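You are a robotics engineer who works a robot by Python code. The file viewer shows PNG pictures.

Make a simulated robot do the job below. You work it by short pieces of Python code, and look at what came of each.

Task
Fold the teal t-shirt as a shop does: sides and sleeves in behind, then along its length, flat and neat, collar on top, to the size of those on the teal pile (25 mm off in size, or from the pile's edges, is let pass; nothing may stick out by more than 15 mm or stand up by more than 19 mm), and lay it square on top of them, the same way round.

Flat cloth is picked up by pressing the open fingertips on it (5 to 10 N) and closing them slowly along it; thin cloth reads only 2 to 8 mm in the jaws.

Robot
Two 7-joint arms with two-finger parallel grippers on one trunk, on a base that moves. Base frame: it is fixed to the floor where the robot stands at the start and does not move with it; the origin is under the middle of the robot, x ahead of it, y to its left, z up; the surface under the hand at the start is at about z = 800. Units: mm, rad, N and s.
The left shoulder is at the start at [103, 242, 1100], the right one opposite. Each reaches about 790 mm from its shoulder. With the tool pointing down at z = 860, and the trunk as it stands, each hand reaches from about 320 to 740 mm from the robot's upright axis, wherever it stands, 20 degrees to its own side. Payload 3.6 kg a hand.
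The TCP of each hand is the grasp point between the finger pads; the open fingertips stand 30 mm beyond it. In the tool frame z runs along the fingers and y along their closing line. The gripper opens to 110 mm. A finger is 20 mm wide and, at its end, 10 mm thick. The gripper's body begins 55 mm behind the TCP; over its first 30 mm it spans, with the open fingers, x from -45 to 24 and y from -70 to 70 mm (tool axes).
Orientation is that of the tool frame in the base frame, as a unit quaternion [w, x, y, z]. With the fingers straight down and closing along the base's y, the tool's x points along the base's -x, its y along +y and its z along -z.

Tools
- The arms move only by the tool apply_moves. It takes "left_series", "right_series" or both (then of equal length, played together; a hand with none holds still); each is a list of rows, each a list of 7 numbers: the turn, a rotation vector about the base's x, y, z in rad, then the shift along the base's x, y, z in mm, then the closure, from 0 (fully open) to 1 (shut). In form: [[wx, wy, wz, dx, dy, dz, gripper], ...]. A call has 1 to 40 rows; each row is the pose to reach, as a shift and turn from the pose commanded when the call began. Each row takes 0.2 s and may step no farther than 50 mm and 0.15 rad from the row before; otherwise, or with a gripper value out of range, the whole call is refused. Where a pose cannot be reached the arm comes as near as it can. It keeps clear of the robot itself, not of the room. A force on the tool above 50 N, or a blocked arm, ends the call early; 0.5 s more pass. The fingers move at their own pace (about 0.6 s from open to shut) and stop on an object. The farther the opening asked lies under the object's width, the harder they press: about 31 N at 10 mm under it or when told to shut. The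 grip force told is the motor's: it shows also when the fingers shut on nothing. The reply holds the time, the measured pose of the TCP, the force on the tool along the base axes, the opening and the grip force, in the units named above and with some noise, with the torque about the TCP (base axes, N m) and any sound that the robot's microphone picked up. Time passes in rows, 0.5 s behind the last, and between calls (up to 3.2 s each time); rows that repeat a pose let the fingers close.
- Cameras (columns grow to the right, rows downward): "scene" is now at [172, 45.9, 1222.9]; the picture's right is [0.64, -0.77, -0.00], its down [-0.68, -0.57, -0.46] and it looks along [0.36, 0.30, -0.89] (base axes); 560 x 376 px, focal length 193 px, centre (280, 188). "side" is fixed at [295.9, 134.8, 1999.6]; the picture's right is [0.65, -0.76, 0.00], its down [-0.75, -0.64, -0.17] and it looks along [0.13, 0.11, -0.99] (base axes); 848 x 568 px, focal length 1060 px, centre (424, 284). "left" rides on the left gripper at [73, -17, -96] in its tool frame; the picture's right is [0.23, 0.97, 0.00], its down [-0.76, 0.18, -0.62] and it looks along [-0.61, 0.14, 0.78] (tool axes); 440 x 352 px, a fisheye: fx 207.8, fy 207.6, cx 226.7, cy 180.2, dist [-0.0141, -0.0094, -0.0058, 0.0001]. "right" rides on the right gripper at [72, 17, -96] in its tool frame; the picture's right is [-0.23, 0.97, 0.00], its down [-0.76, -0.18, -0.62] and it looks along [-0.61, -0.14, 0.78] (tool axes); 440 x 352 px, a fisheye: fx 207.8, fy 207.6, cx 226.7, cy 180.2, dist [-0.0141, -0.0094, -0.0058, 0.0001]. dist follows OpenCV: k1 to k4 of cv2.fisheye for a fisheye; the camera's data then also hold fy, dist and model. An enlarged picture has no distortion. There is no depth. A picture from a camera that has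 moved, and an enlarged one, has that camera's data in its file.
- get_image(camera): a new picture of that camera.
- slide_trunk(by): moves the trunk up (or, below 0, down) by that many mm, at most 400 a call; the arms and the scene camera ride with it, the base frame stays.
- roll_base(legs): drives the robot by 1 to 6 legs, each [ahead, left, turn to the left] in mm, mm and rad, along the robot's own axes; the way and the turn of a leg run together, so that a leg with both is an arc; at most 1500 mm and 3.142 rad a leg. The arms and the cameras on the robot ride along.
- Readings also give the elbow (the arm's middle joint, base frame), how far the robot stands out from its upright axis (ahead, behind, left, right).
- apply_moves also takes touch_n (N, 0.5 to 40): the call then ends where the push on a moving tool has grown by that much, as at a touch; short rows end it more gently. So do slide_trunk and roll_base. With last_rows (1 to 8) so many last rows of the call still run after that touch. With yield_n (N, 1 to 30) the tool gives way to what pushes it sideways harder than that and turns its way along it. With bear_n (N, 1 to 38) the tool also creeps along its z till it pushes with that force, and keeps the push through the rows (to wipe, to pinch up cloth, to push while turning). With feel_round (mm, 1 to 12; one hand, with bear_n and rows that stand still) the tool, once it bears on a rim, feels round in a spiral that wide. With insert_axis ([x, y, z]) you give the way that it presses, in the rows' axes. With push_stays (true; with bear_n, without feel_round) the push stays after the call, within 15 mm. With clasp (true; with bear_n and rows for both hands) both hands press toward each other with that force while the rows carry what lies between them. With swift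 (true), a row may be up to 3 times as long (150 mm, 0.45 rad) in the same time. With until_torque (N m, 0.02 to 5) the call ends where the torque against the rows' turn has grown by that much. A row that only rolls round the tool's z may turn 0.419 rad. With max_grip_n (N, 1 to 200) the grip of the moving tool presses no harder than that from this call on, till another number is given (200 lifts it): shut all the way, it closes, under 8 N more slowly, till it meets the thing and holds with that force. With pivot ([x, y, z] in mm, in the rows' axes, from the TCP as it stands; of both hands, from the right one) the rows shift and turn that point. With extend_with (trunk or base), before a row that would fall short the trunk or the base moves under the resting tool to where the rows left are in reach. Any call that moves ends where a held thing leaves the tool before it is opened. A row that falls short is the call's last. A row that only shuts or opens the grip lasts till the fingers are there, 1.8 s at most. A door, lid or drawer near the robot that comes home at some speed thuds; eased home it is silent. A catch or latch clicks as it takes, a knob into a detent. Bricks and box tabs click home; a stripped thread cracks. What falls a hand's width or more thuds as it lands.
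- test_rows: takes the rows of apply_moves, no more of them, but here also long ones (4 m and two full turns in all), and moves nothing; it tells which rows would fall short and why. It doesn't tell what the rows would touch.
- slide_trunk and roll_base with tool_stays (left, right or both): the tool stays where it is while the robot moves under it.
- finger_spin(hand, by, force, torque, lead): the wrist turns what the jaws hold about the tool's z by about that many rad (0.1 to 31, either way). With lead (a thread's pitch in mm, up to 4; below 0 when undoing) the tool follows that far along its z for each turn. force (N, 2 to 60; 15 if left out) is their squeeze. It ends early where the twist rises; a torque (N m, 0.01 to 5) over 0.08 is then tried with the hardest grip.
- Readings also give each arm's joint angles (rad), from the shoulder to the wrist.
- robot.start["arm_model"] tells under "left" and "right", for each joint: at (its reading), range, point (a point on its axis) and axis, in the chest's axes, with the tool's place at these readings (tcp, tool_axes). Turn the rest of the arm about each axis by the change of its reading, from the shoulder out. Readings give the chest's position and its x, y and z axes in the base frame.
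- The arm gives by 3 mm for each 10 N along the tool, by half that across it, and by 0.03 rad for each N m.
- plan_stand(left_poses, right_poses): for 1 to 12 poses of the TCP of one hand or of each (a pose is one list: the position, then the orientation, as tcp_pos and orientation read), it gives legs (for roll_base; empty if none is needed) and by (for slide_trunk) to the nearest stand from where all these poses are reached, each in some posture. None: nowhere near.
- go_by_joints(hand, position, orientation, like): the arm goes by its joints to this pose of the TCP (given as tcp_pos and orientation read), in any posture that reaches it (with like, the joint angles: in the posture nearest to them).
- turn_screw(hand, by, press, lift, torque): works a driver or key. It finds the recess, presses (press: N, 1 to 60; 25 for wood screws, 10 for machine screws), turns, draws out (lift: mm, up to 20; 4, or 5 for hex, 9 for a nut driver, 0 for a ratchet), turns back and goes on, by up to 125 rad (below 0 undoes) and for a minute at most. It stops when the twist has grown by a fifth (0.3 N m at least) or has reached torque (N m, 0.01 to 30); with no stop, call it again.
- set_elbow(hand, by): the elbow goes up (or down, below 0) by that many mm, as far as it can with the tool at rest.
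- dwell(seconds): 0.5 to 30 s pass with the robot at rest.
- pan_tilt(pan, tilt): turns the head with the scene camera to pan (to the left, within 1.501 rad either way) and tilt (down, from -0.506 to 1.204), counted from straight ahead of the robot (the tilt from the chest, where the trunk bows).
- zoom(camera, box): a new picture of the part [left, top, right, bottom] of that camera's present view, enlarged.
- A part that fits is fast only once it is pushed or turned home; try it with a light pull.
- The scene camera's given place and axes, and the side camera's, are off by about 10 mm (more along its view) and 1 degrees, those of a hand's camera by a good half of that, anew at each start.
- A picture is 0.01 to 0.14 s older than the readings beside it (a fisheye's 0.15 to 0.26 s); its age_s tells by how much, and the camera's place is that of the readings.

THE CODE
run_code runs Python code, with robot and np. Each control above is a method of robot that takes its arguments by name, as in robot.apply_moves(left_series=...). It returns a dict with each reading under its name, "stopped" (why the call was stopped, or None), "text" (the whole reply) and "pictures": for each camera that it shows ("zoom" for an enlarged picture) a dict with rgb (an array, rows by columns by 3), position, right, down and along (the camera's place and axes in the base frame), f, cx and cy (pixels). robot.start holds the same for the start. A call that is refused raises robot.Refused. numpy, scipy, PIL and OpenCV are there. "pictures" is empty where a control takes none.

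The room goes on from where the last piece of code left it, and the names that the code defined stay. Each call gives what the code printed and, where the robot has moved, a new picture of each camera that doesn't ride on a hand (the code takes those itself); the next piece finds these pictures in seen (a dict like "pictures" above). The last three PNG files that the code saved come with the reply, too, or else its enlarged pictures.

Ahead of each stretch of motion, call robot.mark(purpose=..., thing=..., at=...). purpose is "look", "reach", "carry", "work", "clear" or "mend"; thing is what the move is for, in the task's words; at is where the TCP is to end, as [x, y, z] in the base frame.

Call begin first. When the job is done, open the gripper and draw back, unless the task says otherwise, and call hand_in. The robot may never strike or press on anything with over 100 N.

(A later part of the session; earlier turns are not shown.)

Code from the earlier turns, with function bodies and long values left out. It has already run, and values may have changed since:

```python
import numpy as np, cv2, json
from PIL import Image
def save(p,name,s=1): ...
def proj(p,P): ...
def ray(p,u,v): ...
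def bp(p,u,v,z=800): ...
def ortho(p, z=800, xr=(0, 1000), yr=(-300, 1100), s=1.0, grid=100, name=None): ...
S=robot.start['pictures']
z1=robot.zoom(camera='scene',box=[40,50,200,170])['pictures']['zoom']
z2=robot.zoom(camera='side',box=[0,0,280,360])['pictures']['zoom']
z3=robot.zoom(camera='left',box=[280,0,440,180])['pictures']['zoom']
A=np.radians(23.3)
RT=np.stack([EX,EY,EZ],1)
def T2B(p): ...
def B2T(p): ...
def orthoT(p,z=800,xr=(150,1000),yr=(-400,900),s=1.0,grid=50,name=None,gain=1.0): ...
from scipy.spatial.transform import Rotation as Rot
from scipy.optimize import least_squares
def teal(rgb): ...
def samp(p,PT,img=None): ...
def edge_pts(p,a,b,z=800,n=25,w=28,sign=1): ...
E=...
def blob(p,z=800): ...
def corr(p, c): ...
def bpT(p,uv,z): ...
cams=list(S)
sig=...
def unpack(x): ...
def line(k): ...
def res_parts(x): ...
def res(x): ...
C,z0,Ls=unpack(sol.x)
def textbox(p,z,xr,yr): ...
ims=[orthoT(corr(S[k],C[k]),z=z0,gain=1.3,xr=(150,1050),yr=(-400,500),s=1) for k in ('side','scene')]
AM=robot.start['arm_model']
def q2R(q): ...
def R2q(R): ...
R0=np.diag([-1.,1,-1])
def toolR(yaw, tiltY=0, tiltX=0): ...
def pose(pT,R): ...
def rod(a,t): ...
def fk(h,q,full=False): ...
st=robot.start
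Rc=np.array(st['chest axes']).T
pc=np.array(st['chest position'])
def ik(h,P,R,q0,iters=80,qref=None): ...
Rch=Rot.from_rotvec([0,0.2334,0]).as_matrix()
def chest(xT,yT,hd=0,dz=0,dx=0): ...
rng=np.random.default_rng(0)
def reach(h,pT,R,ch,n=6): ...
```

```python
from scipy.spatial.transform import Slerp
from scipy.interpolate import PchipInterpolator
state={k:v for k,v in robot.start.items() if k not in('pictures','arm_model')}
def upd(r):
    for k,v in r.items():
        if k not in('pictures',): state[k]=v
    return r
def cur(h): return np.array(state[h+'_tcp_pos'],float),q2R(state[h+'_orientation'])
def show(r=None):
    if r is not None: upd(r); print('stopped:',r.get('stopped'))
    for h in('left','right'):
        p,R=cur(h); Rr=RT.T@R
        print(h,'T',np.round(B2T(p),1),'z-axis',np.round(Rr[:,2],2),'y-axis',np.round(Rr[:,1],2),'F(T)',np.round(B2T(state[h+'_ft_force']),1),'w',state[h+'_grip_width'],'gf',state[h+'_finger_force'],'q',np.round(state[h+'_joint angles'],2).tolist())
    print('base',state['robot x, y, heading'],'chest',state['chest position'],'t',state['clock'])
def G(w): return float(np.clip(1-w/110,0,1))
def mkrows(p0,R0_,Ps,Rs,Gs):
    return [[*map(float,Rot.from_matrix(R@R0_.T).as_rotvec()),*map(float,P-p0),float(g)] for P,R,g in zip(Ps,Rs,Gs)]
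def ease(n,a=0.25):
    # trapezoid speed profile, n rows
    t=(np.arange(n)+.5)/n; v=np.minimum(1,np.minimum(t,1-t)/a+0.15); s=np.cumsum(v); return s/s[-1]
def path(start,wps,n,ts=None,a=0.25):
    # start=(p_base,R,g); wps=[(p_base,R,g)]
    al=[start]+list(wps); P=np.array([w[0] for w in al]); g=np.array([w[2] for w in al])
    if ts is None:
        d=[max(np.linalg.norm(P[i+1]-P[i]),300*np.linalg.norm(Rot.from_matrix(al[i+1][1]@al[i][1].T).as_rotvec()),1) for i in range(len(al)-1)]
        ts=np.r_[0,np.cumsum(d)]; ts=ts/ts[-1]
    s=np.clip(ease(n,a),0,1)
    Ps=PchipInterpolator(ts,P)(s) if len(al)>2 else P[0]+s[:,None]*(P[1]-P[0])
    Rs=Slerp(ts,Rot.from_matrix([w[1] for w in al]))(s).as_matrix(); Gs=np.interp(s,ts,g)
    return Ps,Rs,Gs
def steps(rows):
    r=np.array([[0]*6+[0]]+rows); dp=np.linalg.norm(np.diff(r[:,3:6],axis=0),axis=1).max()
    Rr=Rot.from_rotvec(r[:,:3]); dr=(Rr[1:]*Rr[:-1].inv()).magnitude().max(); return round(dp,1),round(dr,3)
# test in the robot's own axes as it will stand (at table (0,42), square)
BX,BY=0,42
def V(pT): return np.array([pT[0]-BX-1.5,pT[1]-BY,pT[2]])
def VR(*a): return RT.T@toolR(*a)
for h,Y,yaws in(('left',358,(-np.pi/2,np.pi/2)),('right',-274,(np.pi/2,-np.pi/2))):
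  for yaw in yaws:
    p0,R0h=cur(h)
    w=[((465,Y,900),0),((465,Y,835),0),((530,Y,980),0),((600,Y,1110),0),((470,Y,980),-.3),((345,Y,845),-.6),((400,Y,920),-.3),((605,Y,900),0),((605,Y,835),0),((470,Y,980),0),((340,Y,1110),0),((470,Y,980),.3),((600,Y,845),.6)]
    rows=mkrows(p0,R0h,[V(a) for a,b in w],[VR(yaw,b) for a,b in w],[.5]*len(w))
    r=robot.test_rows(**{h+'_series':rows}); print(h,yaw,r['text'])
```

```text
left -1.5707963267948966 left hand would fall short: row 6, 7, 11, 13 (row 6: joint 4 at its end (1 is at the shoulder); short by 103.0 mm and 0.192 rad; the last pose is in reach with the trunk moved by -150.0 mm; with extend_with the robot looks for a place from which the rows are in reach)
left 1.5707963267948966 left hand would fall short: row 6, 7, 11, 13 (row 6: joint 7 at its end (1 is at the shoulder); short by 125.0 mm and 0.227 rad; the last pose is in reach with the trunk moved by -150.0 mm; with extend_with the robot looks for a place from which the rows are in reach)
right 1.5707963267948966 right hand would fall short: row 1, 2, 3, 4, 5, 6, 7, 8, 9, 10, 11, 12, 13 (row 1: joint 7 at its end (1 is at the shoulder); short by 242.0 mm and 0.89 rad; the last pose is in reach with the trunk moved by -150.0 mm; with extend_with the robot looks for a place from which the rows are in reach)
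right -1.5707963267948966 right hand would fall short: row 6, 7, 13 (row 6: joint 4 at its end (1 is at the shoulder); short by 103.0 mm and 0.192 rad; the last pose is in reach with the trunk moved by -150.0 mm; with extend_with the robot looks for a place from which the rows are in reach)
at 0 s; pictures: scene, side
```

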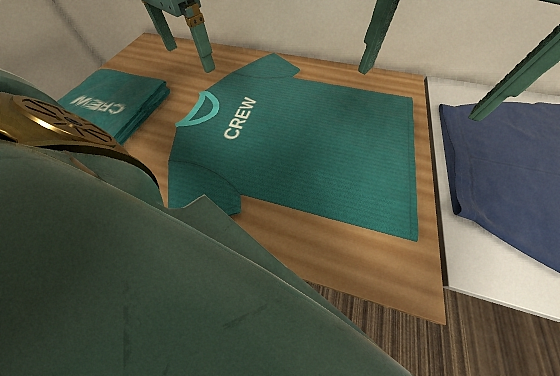

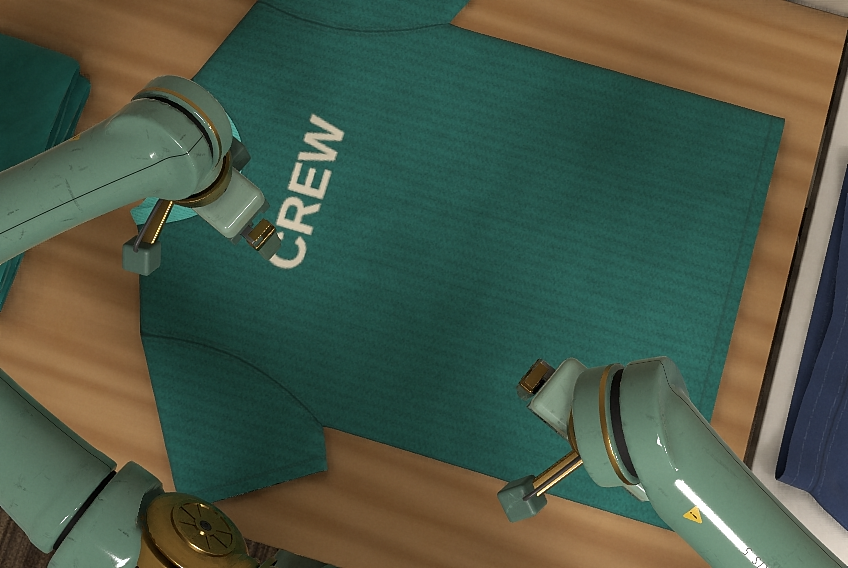

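```python
ZT=804.
def tipT(x,y,h,R):  # TCP (table frame) for a fingertip place
    return np.array([x,y,ZT+h])-30*(RT.T@R)[:,2]
for BX in(-40,-70):
 for h,Y,yaws in(('left',358,(-np.pi/2,np.pi/2)),('right',-274,(-np.pi/2,))):
  for yaw in yaws:
    p0,R0h=cur(h)
    w=[(465,70,0),(465,0,0),(465,130,-.2),(460,270,-.5),(440,410,-.75),(410,540,-.95),(540,410,-.8),(670,280,-.6),(560,140,-.6),(445,8,-.6),(420,80,-.5)]
    rows=mkrows(p0,R0h,[V(tipT(x,Y,hh,toolR(yaw,b))) for x,hh,b in w],[VR(yaw,b) for x,hh,b in w],[.5]*len(w))
    r=robot.test_rows(**{h+'_series':rows}); print(BX,h,round(yaw,2),r['text'])
```

```text
-40 left -1.57 every row is in reach
-40 left 1.57 left hand would fall short: row 10, 11 (row 10: joint 1, 7 at its end (1 is at the shoulder); short by 99.0 mm and 0.017 rad; another posture of the arm reaches the last pose; with extend_with the robot looks for a place from which the rows are in reach)
-40 right -1.57 every row is in reach
-70 left -1.57 every row is in reach
-70 left 1.57 left hand would fall short: row 10, 11 (row 10: joint 1, 7 at its end (1 is at the shoulder); short by 76.0 mm and 0.0 rad; another posture of the arm reaches the last pose; with extend_with the robot looks for a place from which the rows are in reach)
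-70 right -1.57 every row is in reach
at 0 s; pictures: scene, side
```

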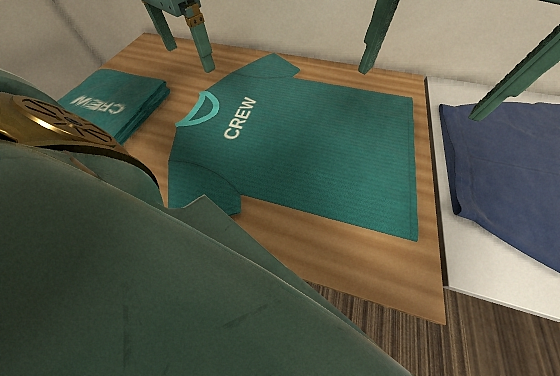

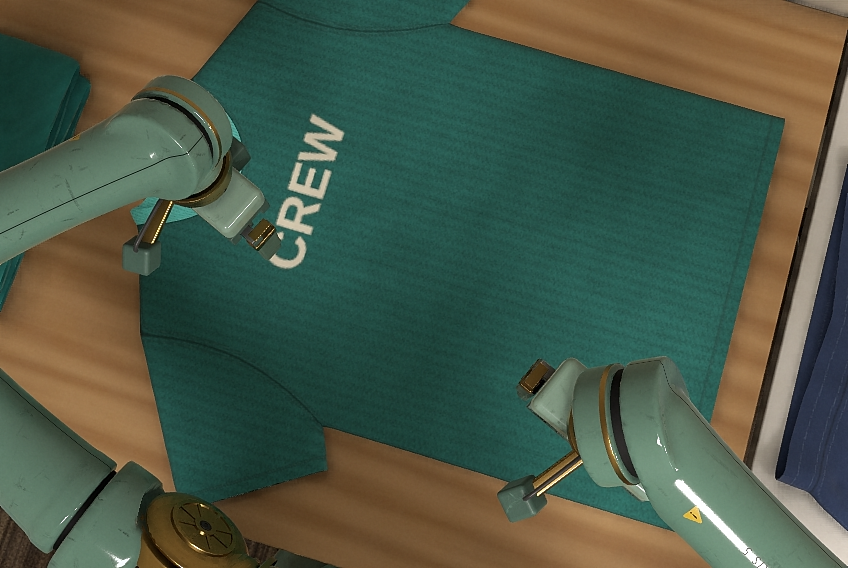

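```python
def leg_to(xT,yT,hdT):
    x,y,hd=state['robot x, y, heading']; tgt=T2B([xT,yT,0])[:2]; th=A+hdT-hd
    d=np.array([[np.cos(hd),np.sin(hd)],[-np.sin(hd),np.cos(hd)]])@(tgt-[x,y])
    Vm=np.eye(2) if abs(th)<1e-4 else np.array([[np.sin(th),-(1-np.cos(th))],[1-np.cos(th),np.sin(th)]])/th
    a=np.linalg.solve(Vm,d); return [float(a[0]),float(a[1]),float(th)]
lg=leg_to(-50,42,0); print(lg)
robot.mark(purpose='reach',thing='teal t-shirt, near fold line at shoulder and hem',at=[float(v) for v in T2B((465,358,835))])
r=robot.roll_base(legs=[lg]); show(r); print(r['text']); print(B2T([*state['robot x, y, heading'][:2],0]), state['robot x, y, heading'][2]-A)
```

```text
[-56.334865281170835, 31.002303316404255, 0.4046617157146788]
stopped: None
left T [ 314.7  483.4 1044.2] z-axis [-0.01  0.01 -1.  ] y-axis [0.   1.   0.01] F(T) [-0.1  0.2  0. ] w 110.0 gf 0.1 q [0.65, 1.75, -0.06, 2.08, 2.72, -2.27, 1.32]
right T [ 361.6   91.1 1126.4] z-axis [-0.  0. -1.] y-axis [0. 1. 0.] F(T) [-0.1  0.3  0.1] w 110.0 gf 0.1 q [2.44, 0.07, -1.59, 1.52, -1.59, 1.98, -2.33]
base [-62.0, 17.9, 0.408] chest [14.4, 52.5, 1104.7] t 1.9
clock: 1.9
left_tcp_pos: [97.8, 568.4, 1044.2]
left_orientation: [-0.004, -0.201, 0.98, 0.002]
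left_ft_force: [-0.2, 0.1, 0.0]
left_wrist_torque: [-0.01, -0.02, 0.01]
left_grip_width: 110.0
left_finger_force: 0.1
left_joint angles: [0.649, 1.747, -0.063, 2.077, 2.717, -2.274, 1.323]
left_elbow: [-181.1, 565.9, 1161.0]
right_tcp_pos: [296.1, 226.7, 1126.4]
right_orientation: [-0.001, -0.2, 0.98, 0.001]
right_ft_force: [-0.2, 0.2, 0.1]
right_wrist_torque: [-0.03, -0.03, 0.0]
right_grip_width: 110.0
right_finger_force: 0.1
right_joint angles: [2.435, 0.072, -1.593, 1.522, -1.593, 1.983, -2.33]
right_elbow: [358.0, -56.2, 1284.9]
trunk travel left (down, up): [-218.0, 545.0]
robot x, y, heading: [-62.0, 17.9, 0.408]
stands out: [470.0, 310.0, 620.0, 300.0]
chest position: [14.4, 52.5, 1104.7]
chest axes: [[0.8934, 0.3854, -0.231], [-0.3962, 0.9182, -0.0007], [0.2118, 0.0921, 0.9729]]
head pan, tilt: [0.696, 1.087]
[-49.86341115  40.96401138   0.        ] 0.0013382842853211785
at 2 s; pictures: scene, side
```

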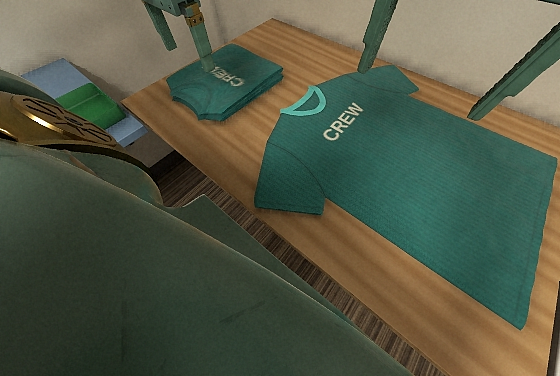

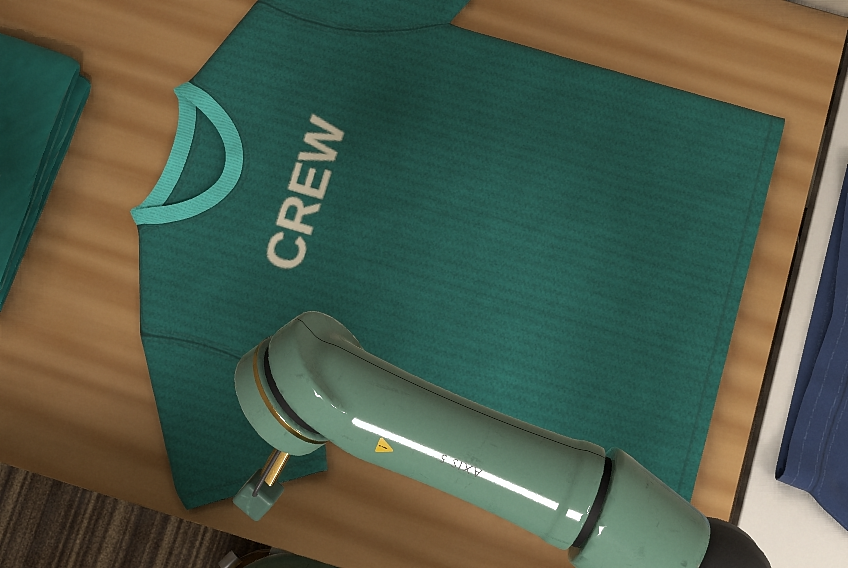

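```python
S1=dict(seen); S1['left']=robot.get_image(camera='left')['pictures']['left']; S1['right']=robot.get_image(camera='right')['pictures']['right']
zp=robot.zoom(camera='scene',box=[150,25,300,135])['pictures']['zoom']
ims=[orthoT(corr(p,C[c]),z=836,xr=(280,730),yr=(450,850),s=1.5,gain=1.4) for p,c in ((zp,'scene'),(S1['side'],'side'),(S1['left'],'left'))]
Image.fromarray(np.hstack(ims)).save('b.png')
save(S1['left'],'l.png',2); save(zp,'z.png',2)
```

```text
at 2 s; pictures: b.png, l.png, z.png
```

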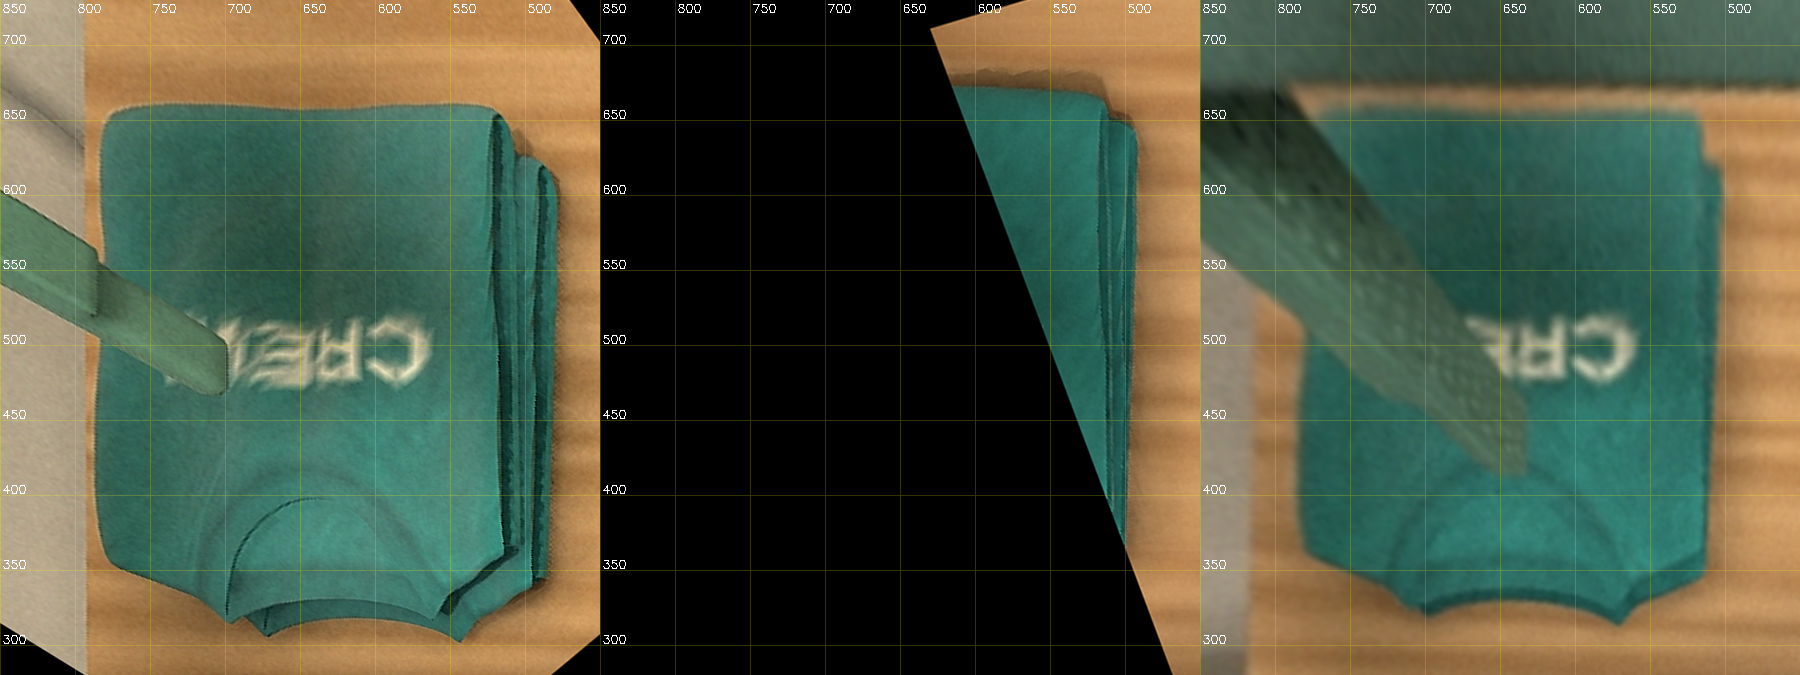

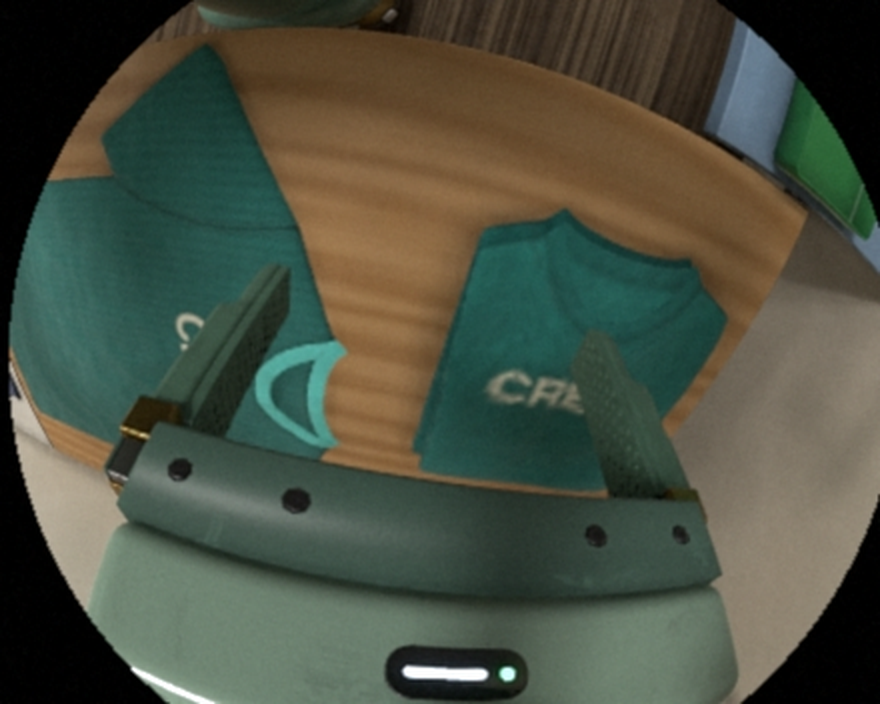

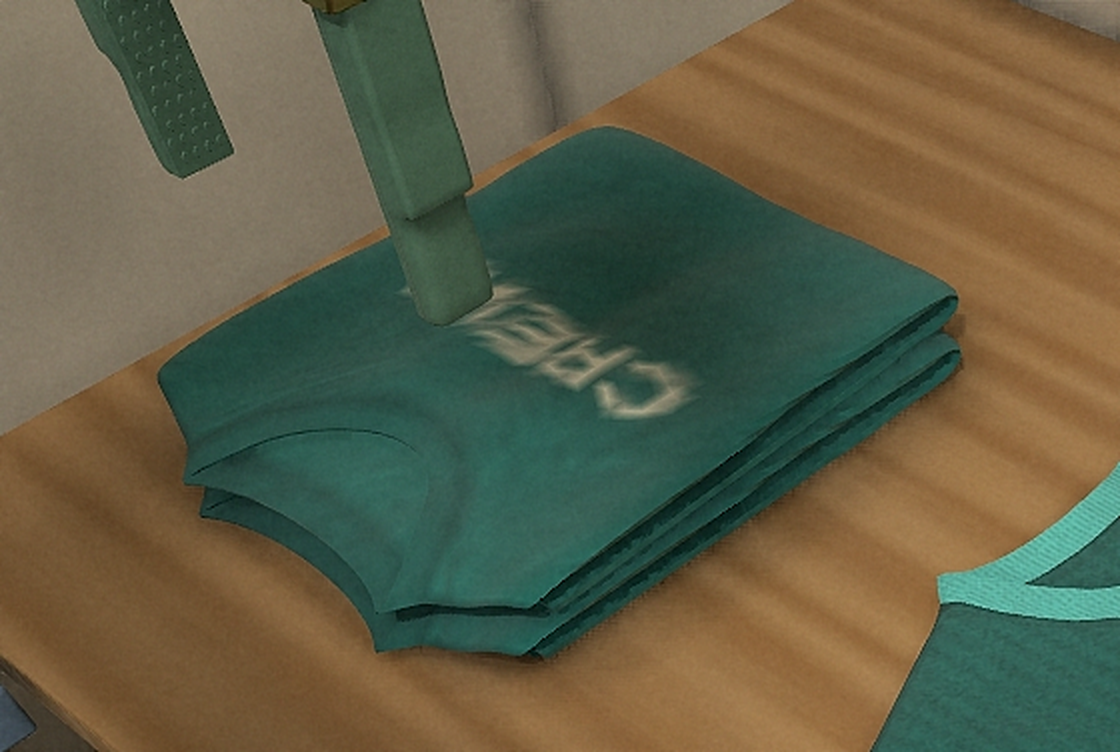

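```python
YAW=-np.pi/2; WO=56
def move2(wl,wr,n,gl,gr,ts=None,a=.25,test=False,hold=0,**kw):
    ser={}
    for h,w,g in(('left',wl,gl),('right',wr,gr)):
        if w is None: continue
        p0,R0h=cur(h); Ps,Rs,Gs=path((p0,R0h,g),[(T2B(p),R,gg) for p,R,gg in w],n,ts,a)
        rows=mkrows(p0,R0h,Ps,Rs,Gs); rows+= [rows[-1]]*hold; ser[h+'_series']=rows; print(h,'max step',steps(rows))
    if test: print(robot.test_rows(**ser)['text']); return ser
    r=robot.apply_moves(**ser,**kw); show(r); return r
Rv=toolR(YAW)
robot.mark(purpose='reach',thing='teal t-shirt, near fold line at shoulder and hem',at=[float(v) for v in T2B((463,356,835))])
r=move2([((463,356,880),Rv,G(WO))],[((463,-273,880),Rv,G(WO))],16,0,0)
HL=robot.get_image(camera='left')['pictures']['left']; HR=robot.get_image(camera='right')['pictures']['right']
a=orthoT(corr(HL,C['left']),z=z0,xr=(330,630),yr=(200,500),s=2.5,gain=1.3,grid=20); b=orthoT(corr(HR,C['right']),z=z0,xr=(330,630),yr=(-400,-100),s=2.5,gain=1.3,grid=20)
Image.fromarray(np.hstack([a,b])).save('a.png'); Image.fromarray(np.hstack([HL['rgb'],HR['rgb']])).resize((1760,704)).save('b.png')
```

```text
left max step (np.float64(19.4), np.float64(0.119))
right max step (np.float64(34.3), np.float64(0.119))
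stopped: None
left T [463.4 354.8 880.4] z-axis [-0.  0. -1.] y-axis [ 1. -0. -0.] F(T) [-0.4  0.2  0.2] w 56.2 gf 0.0 q [-0.85, 2.24, 0.81, 1.81, 2.18, -1.37, -0.43]
right T [ 462.8 -273.7  880.1] z-axis [-0. -0. -1.] y-axis [ 1.  0. -0.] F(T) [0.1 0.1 0. ] w 56.6 gf 0.1 q [2.01, 1.01, -1.93, 1.81, -2.0, 1.64, -1.29]
base [-62.0, 17.9, 0.408] chest [15.6, 52.2, 1104.0] t 6.2
at 6 s; pictures: scene, side, a.png, b.png
```

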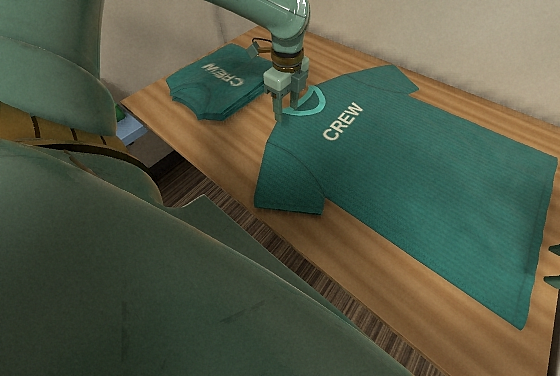

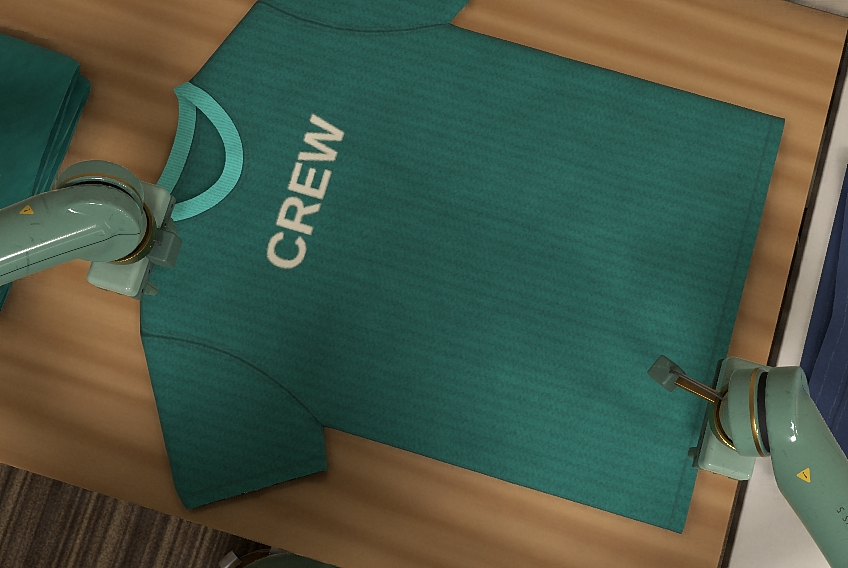

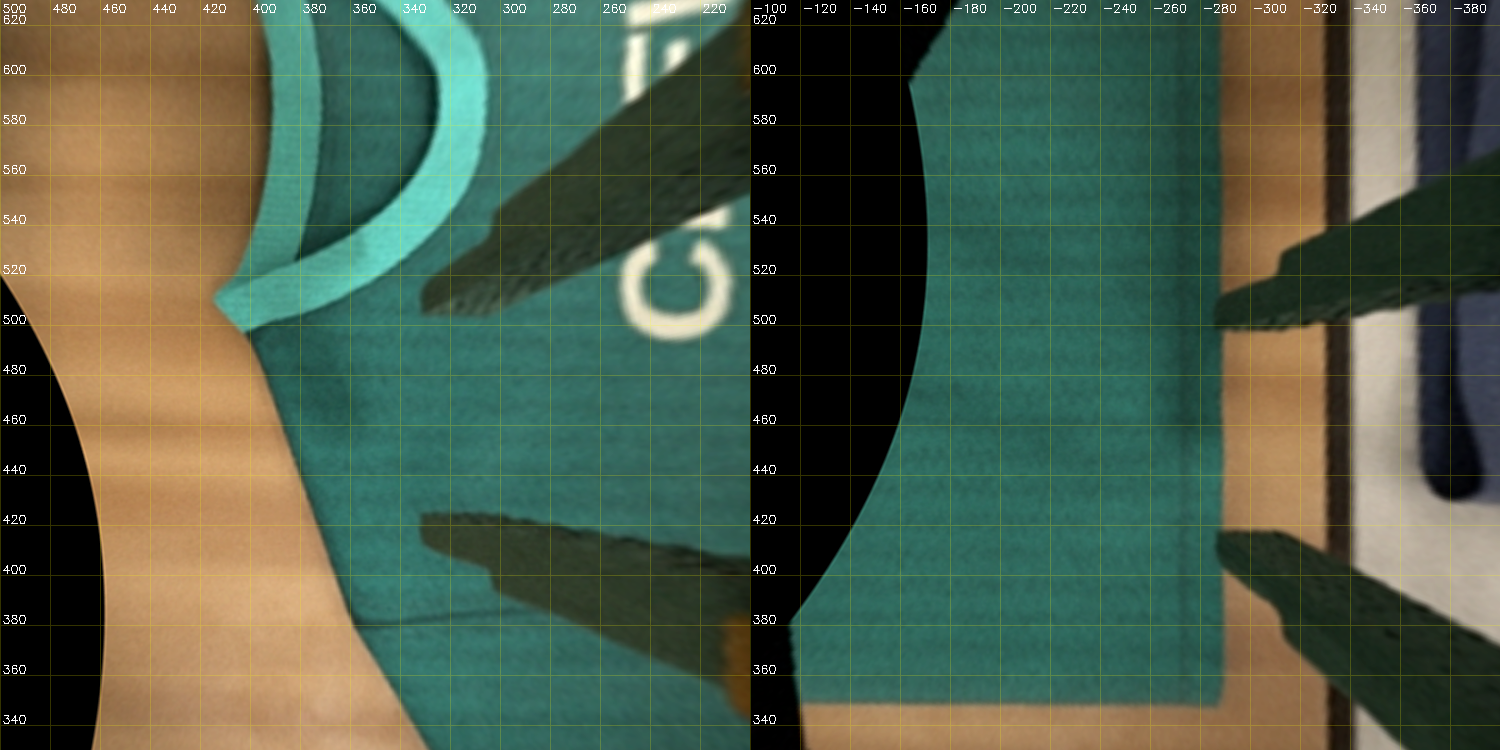

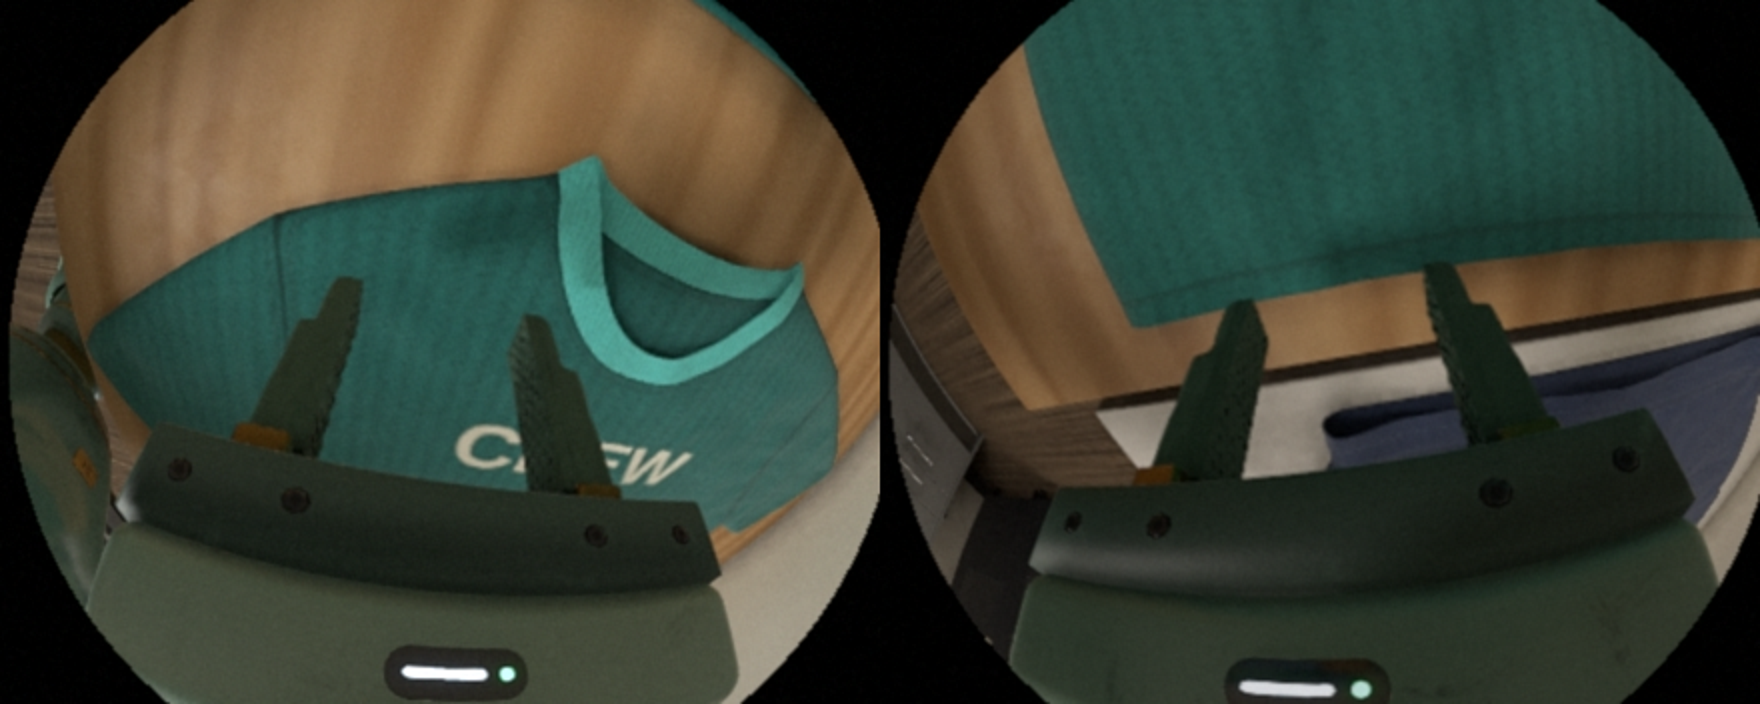

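```python
out=[]
for h,box in(('left',[130,110,310,230]),('right',[130,105,310,225])):
    z=robot.zoom(camera=h,box=box)['pictures']['zoom']; im=np.array(Image.fromarray(z['rgb']).resize((z['rgb'].shape[1]*2,z['rgb'].shape[0]*2),Image.LANCZOS)); im=np.clip(im*1.6,0,255).astype(np.uint8)
    p,R=cur(h); w=state[h+'_grip_width']
    for pc,col in((z,(255,0,0)),(corr(z,C[h]),(255,255,0))):
        for x in(-10,10):
            for y in(-w/2-10,-w/2,w/2,w/2+10):
                u,v=proj(pc,p+R@np.array([x,y,30])); cv2.circle(im,(int(u*2),int(v*2)),3,col,-1)
    out.append(im); globals()['zf_'+h]=z; print(z['rgb'].shape)
Image.fromarray(np.hstack(out)).save('a.png')
z=robot.zoom(camera='scene',box=[245,165,335,225])['pictures']['zoom']; save(z,'b.png',2)
z=robot.zoom(camera='left',box=[260,60,410,200])['pictures']['zoom']; save(z,'c.png',2)
```

```text
(440, 440, 3)
(440, 440, 3)
at 6 s; pictures: a.png, b.png, c.png
```

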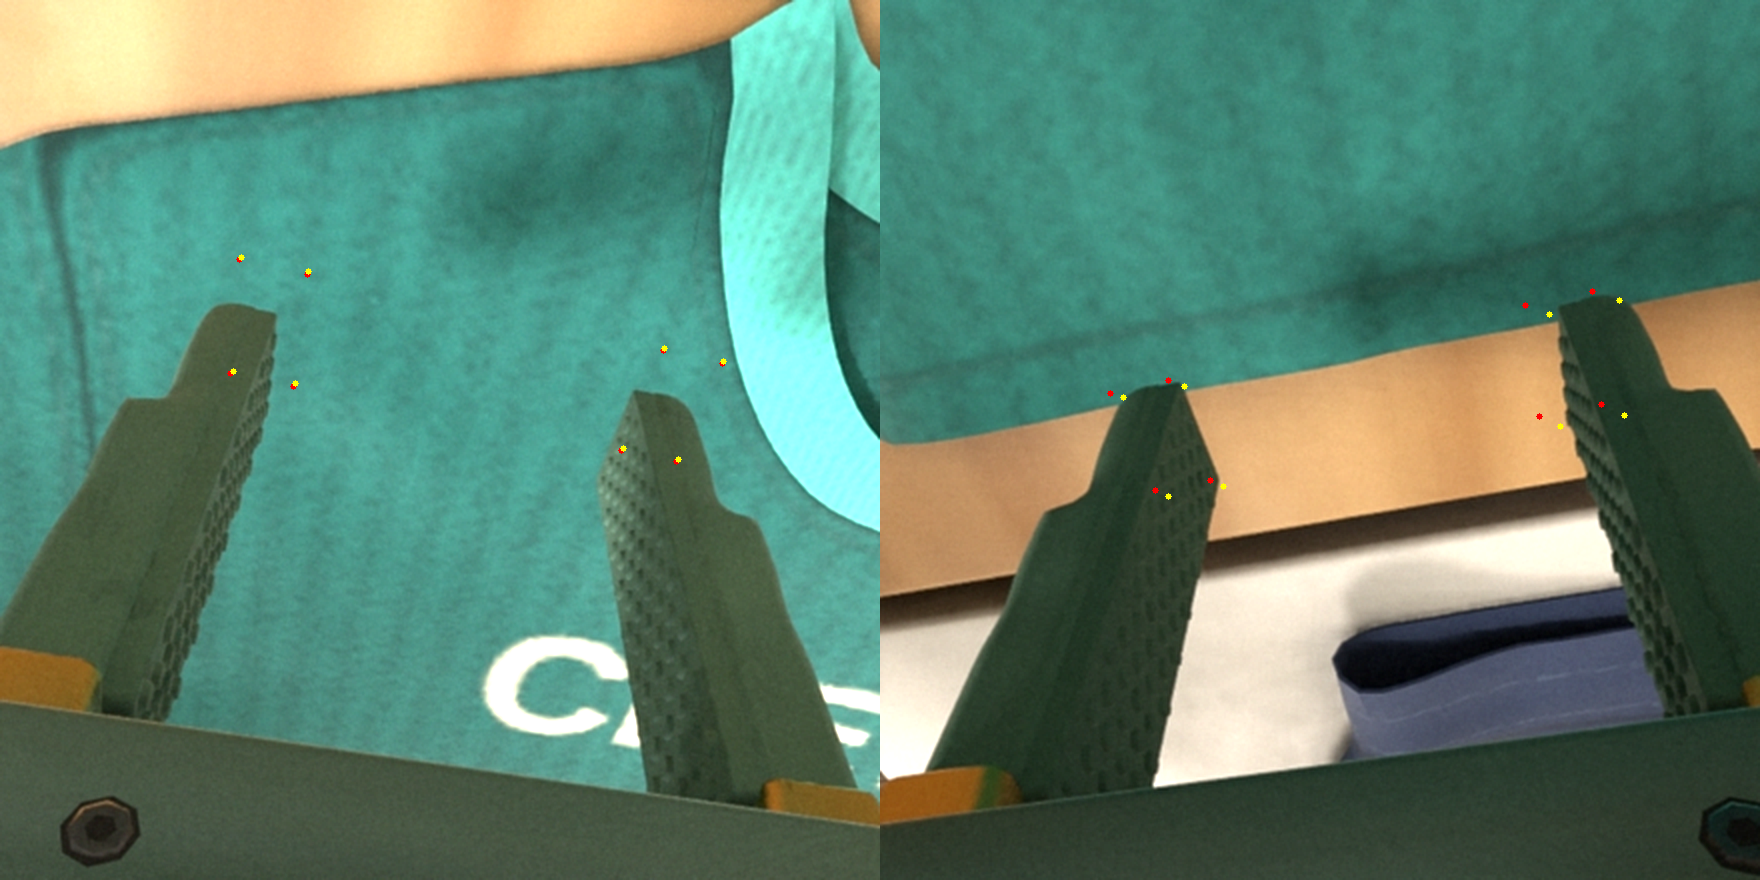

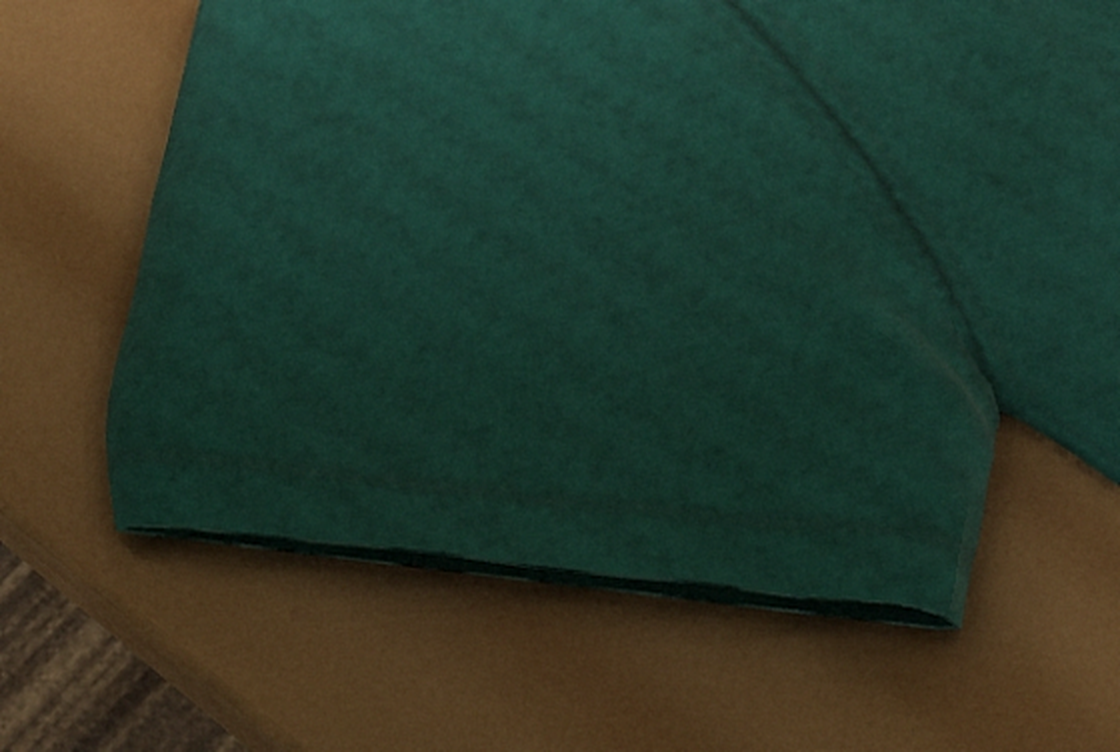

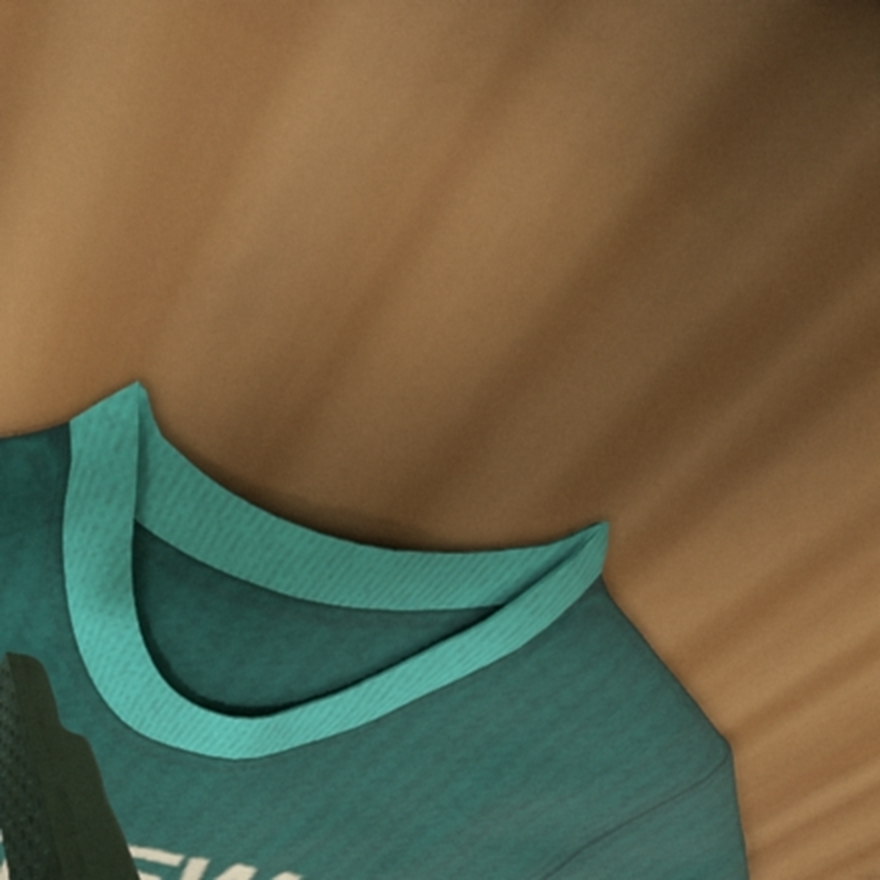

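```python
S2=dict(seen); S2['left']=HL; S2['right']=HR
views={'side':('side',S2['side'],None),'side1':('side',S1['side'],None),'scene0':('scene',S['scene'],0),'scene1':('scene',S2['scene'],1),
 'left0':('left',S['left'],2),'left1':('left',S1['left'],3),'left2':('left',HL,4),'right0':('right',S['right'],5),'right1':('right',S1['right'],6),'right2':('right',HR,7)}
LN={k:line(k) for k in E}
obs2={}
for vn,(c,p,j) in views.items():
    pc=corr(p,C[c])
    for k,(a,b,sg) in E.items():
        q=edge_pts(pc,LN[k][0],LN[k][1],z=z0,sign=sg,w=22)
        if len(q)>=4:
            P=bpT(pc,q,z0)[:,:2]; t=(LN[k][1]-LN[k][0]); t/=np.linalg.norm(t); n=np.array([-t[1],t[0]]); d=(P-LN[k][0])@n; s=(P-LN[k][0])@t
            from scipy.stats import theilslopes
            m,b0,_,_=theilslopes(d,s); b0=np.median(d-m*s); ok=np.abs(d-m*s-b0)<2
            if ok.sum()>=4 and abs(m)<.08: obs2[vn,k]=q[ok][::2]
tips={'left':(zf_left,[((10,-1),(276,314)),((10,1),(636,391)),((-10,1),(598,480))]),'right':(zf_right,[((10,-1),(303,386)),((-10,-1),(340,478)),((10,1),(679,307))])}
tipP={h:[cur(h)[0]+cur(h)[1]@np.array([x,sy*state[h+'_grip_width']/2,30]) for (x,sy),_ in tips[h][1]] for h in tips}
keys2=list(E)
def unpack2(x):
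    return {c:x[6*i:6*i+6]*np.array(sig[c]) for i,c in enumerate(cams)},x[24],x[25:25+48].reshape(8,6)*np.array([2,2,2,.003,.003,.003]),{k:x[73+2*i:75+2*i] for i,k in enumerate(keys2)}
def bpv(p,uv,z):
    u,v=uv.T
    if p.get('model')=='fisheye':
        a=(u-p['cx'])/p['f']; b=(v-p['cy'])/p['fy']; td=np.hypot(a,b); th=td.copy(); k=p['dist']
        for _ in range(8): th=td/(1+k[0]*th**2+k[1]*th**4+k[2]*th**6+k[3]*th**8)
        d=(np.sin(th)/td)[:,None]*(a[:,None]*p['right']+b[:,None]*p['down'])+np.cos(th)[:,None]*p['along']
    else: d=((u-p['cx'])/p['f'])[:,None]*p['right']+((v-p['cy'])/p['f'])[:,None]*p['down']+p['along']
    return (p['position']+d*((z-p['position'][2])/d[:,2])[:,None])@RT
def res2(x,parts=False):
    C_,z,D,L_=unpack2(x); r=list(x[:24])+[(z-803)/6]+list(x[25:73]); out={}
    pcs={vn:corr(p,C_[c]+(D[j] if j is not None else 0)) for vn,(c,p,j) in views.items()}
    for (vn,k),uv in obs2.items():
        pc=pcs[vn]; a,b=LN[k]; t=(b-a)/np.linalg.norm(b-a); n=np.array([-t[1],t[0]])
        P=bpv(pc,uv,z)[:,:2]; s=(P-(a+b)/2)@t/100; d=((P-a)@n-L_[k][0]-L_[k][1]*s)*(views[vn][1]['position'][2]-803)/(pc['position'][2]-z)
        out[vn,k]=d; r+=list(d/(2.5 if not vn.startswith('side') else 1.5))
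    for h in tips:
        pc=corr(tips[h][0],C_[h])
        for P,(_,uv) in zip(tipP[h],tips[h][1]):
            u,v=proj(pc,P); e=[(u-uv[0]/2)/2,(v-uv[1]/2)/2]; r+=e; out[h,str(uv)]=np.array(e)*2
    return out if parts else np.array(r,float)
x0=np.zeros(73+2*len(keys2)); x0[24]=804
sol2=least_squares(res2,x0,loss='soft_l1',f_scale=2,max_nfev=40)
C,z0,D,L2=unpack2(sol2.x); print(z0,{c:np.round(v,4).tolist() for c,v in C.items()}); print(np.round(D[:,:3],1))
print({k:(round(float(d.mean()),1),round(float(d.std()),1)) for k,d in res2(sol2.x,True).items()})
for k in keys2:
    a,b=LN[k]; Ln=np.linalg.norm(b-a); t=(b-a)/Ln; n=np.array([-t[1],t[0]]); print(k,np.round([a+n*(L2[k][0]-L2[k][1]*Ln/200), b+n*(L2[k][0]+L2[k][1]*Ln/200)],1).tolist())
a=orthoT(corr(HL,C['left']),z=z0,xr=(330,730),yr=(200,500),s=2,gain=1.3,grid=20); b=orthoT(corr(HR,C['right']),z=z0,xr=(330,730),yr=(-400,-100),s=2,gain=1.3,grid=20)
Image.fromarray(np.hstack([a,b])).save('a.png'); orthoT(corr(S2['side'],C['side']),z=z0,gain=1.3,xr=(150,1000),yr=(-400,700),s=1.3,name='b.png');
```

```text
796.5875874338387 {'scene': [-0.02, 4.66, -8.3468, 0.0114, -0.005, 0.0043], 'right': [-2.8314, -1.3697, 4.8761, -0.0007, -0.0012, -0.01], 'left': [3.9576, -5.8171, -1.4094, -0.0019, 0.0029, -0.0055], 'side': [3.1483, -11.0222, -6.4216, -0.0012, 0.0011, 0.0055]}
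[[-0.  -0.3 -0.9]
 [ 0.   0.8  0.5]
 [-0.9  0.9 -3.1]
 [-1.5  0.9 -0.7]
 [ 3.1  0.2  1.7]
 [-0.  -2.4 -1. ]
 [ 0.1 -1.9 -0.9]
 [ 0.7 -2.1  0.2]]
{('side', 'near'): (0.4, 0.2), ('side', 'far'): (-0.1, 0.1), ('side', 'hem'): (0.2, 0.2), ('side', 'shn'): (-0.1, 0.2), ('side', 'shf'): (0.0, 0.1), ('side', 'sln'): (-0.1, 0.1), ('side', 'cun'): (0.1, 0.2), ('side1', 'far'): (-0.2, 0.1), ('side1', 'hem'): (0.2, 0.1), ('side1', 'shn'): (-0.2, 0.1), ('side1', 'shf'): (0.1, 0.1), ('side1', 'sln'): (-0.0, 0.1), ('side1', 'cun'): (0.1, 0.2), ('scene0', 'near'): (-0.1, 0.2), ('scene0', 'far'): (0.2, 0.5), ('scene0', 'hem'): (-0.0, 0.4), ('scene0', 'shn'): (-0.3, 0.3), ('scene0', 'shf'): (-0.4, 0.3), ('scene0', 'sln'): (0.2, 0.1), ('scene0', 'slf'): (1.7, 0.3), ('scene0', 'cuf'): (-0.1, 0.4), ('scene1', 'near'): (0.0, 0.3), ('scene1', 'far'): (0.3, 0.8), ('scene1', 'hem'): (-0.3, 0.5), ('scene1', 'shn'): (0.3, 0.7), ('scene1', 'shf'): (-0.2, 0.3), ('scene1', 'sln'): (0.1, 0.3), ('scene1', 'cuf'): (0.7, 0.3), ('scene1', 'cun'): (-0.4, 0.3), ('left0', 'near'): (-0.5, 0.5), ('left0', 'hem'): (0.0, 0.8), ('left0', 'shn'): (0.4, 0.3), ('left0', 'slf'): (-0.4, 0.3), ('left1', 'near'): (0.1, 1.0), ('left1', 'shn'): (-0.3, 0.2), ('left1', 'sln'): (0.4, 0.2), ('left1', 'cun'): (-0.1, 0.2), ('left2', 'shn'): (0.5, 0.1), ('left2', 'shf'): (-0.3, 0.1), ('left2', 'sln'): (-0.1, 0.2), ('left2', 'cun'): (0.4, 0.4), ('right0', 'near'): (-0.7, 0.2), ('right0', 'far'): (1.0, 0.5), ('right0', 'hem'): (-0.5, 0.5), ('right0', 'shf'): (0.5, 0.6), ('right0', 'slf'): (-0.8, 0.3), ('right0', 'cuf'): (-0.1, 0.3), ('right1', 'near'): (-0.1, 0.2), ('right1', 'hem'): (-0.1, 0.2), ('right1', 'shn'): (0.0, 0.2), ('right1', 'sln'): (-0.1, 0.2), ('right1', 'cun'): (-0.1, 0.1), ('right2', 'near'): (0.3, 0.4), ('right2',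 'hem'): (-0.2, 0.3), ('left', '(276, 314)'): (0.8, 1.6), ('left', '(636, 391)'): (-1.2, 0.5), ('left', '(598, 480)'): (0.2, 1.6), ('right', '(303, 386)'): (-0.8, 0.9), ('right', '(340, 478)'): (2.7, 0.9), ('right', '(679, 307)'): (-0.7, 1.4)}
near [[345.5, -270.0], [345.5, 90.0]]
far [[846.6, -270.0], [847.0, 90.0]]
hem [[370.0, -291.6], [810.0, -291.5]]
shn [[390.3, 363.0], [484.0, 397.3]]
shf [[700.7, 399.1], [790.9, 365.7]]
sln [[238.3, 271.0], [365.6, 349.4]]
slf [[822.7, 349.4], [935.5, 278.5]]
cuf [[963.7, 206.5], [913.0, 126.9]]
cun [[286.8, 128.9], [233.8, 212.2]]
at 6 s; pictures: a.png, b.png
```

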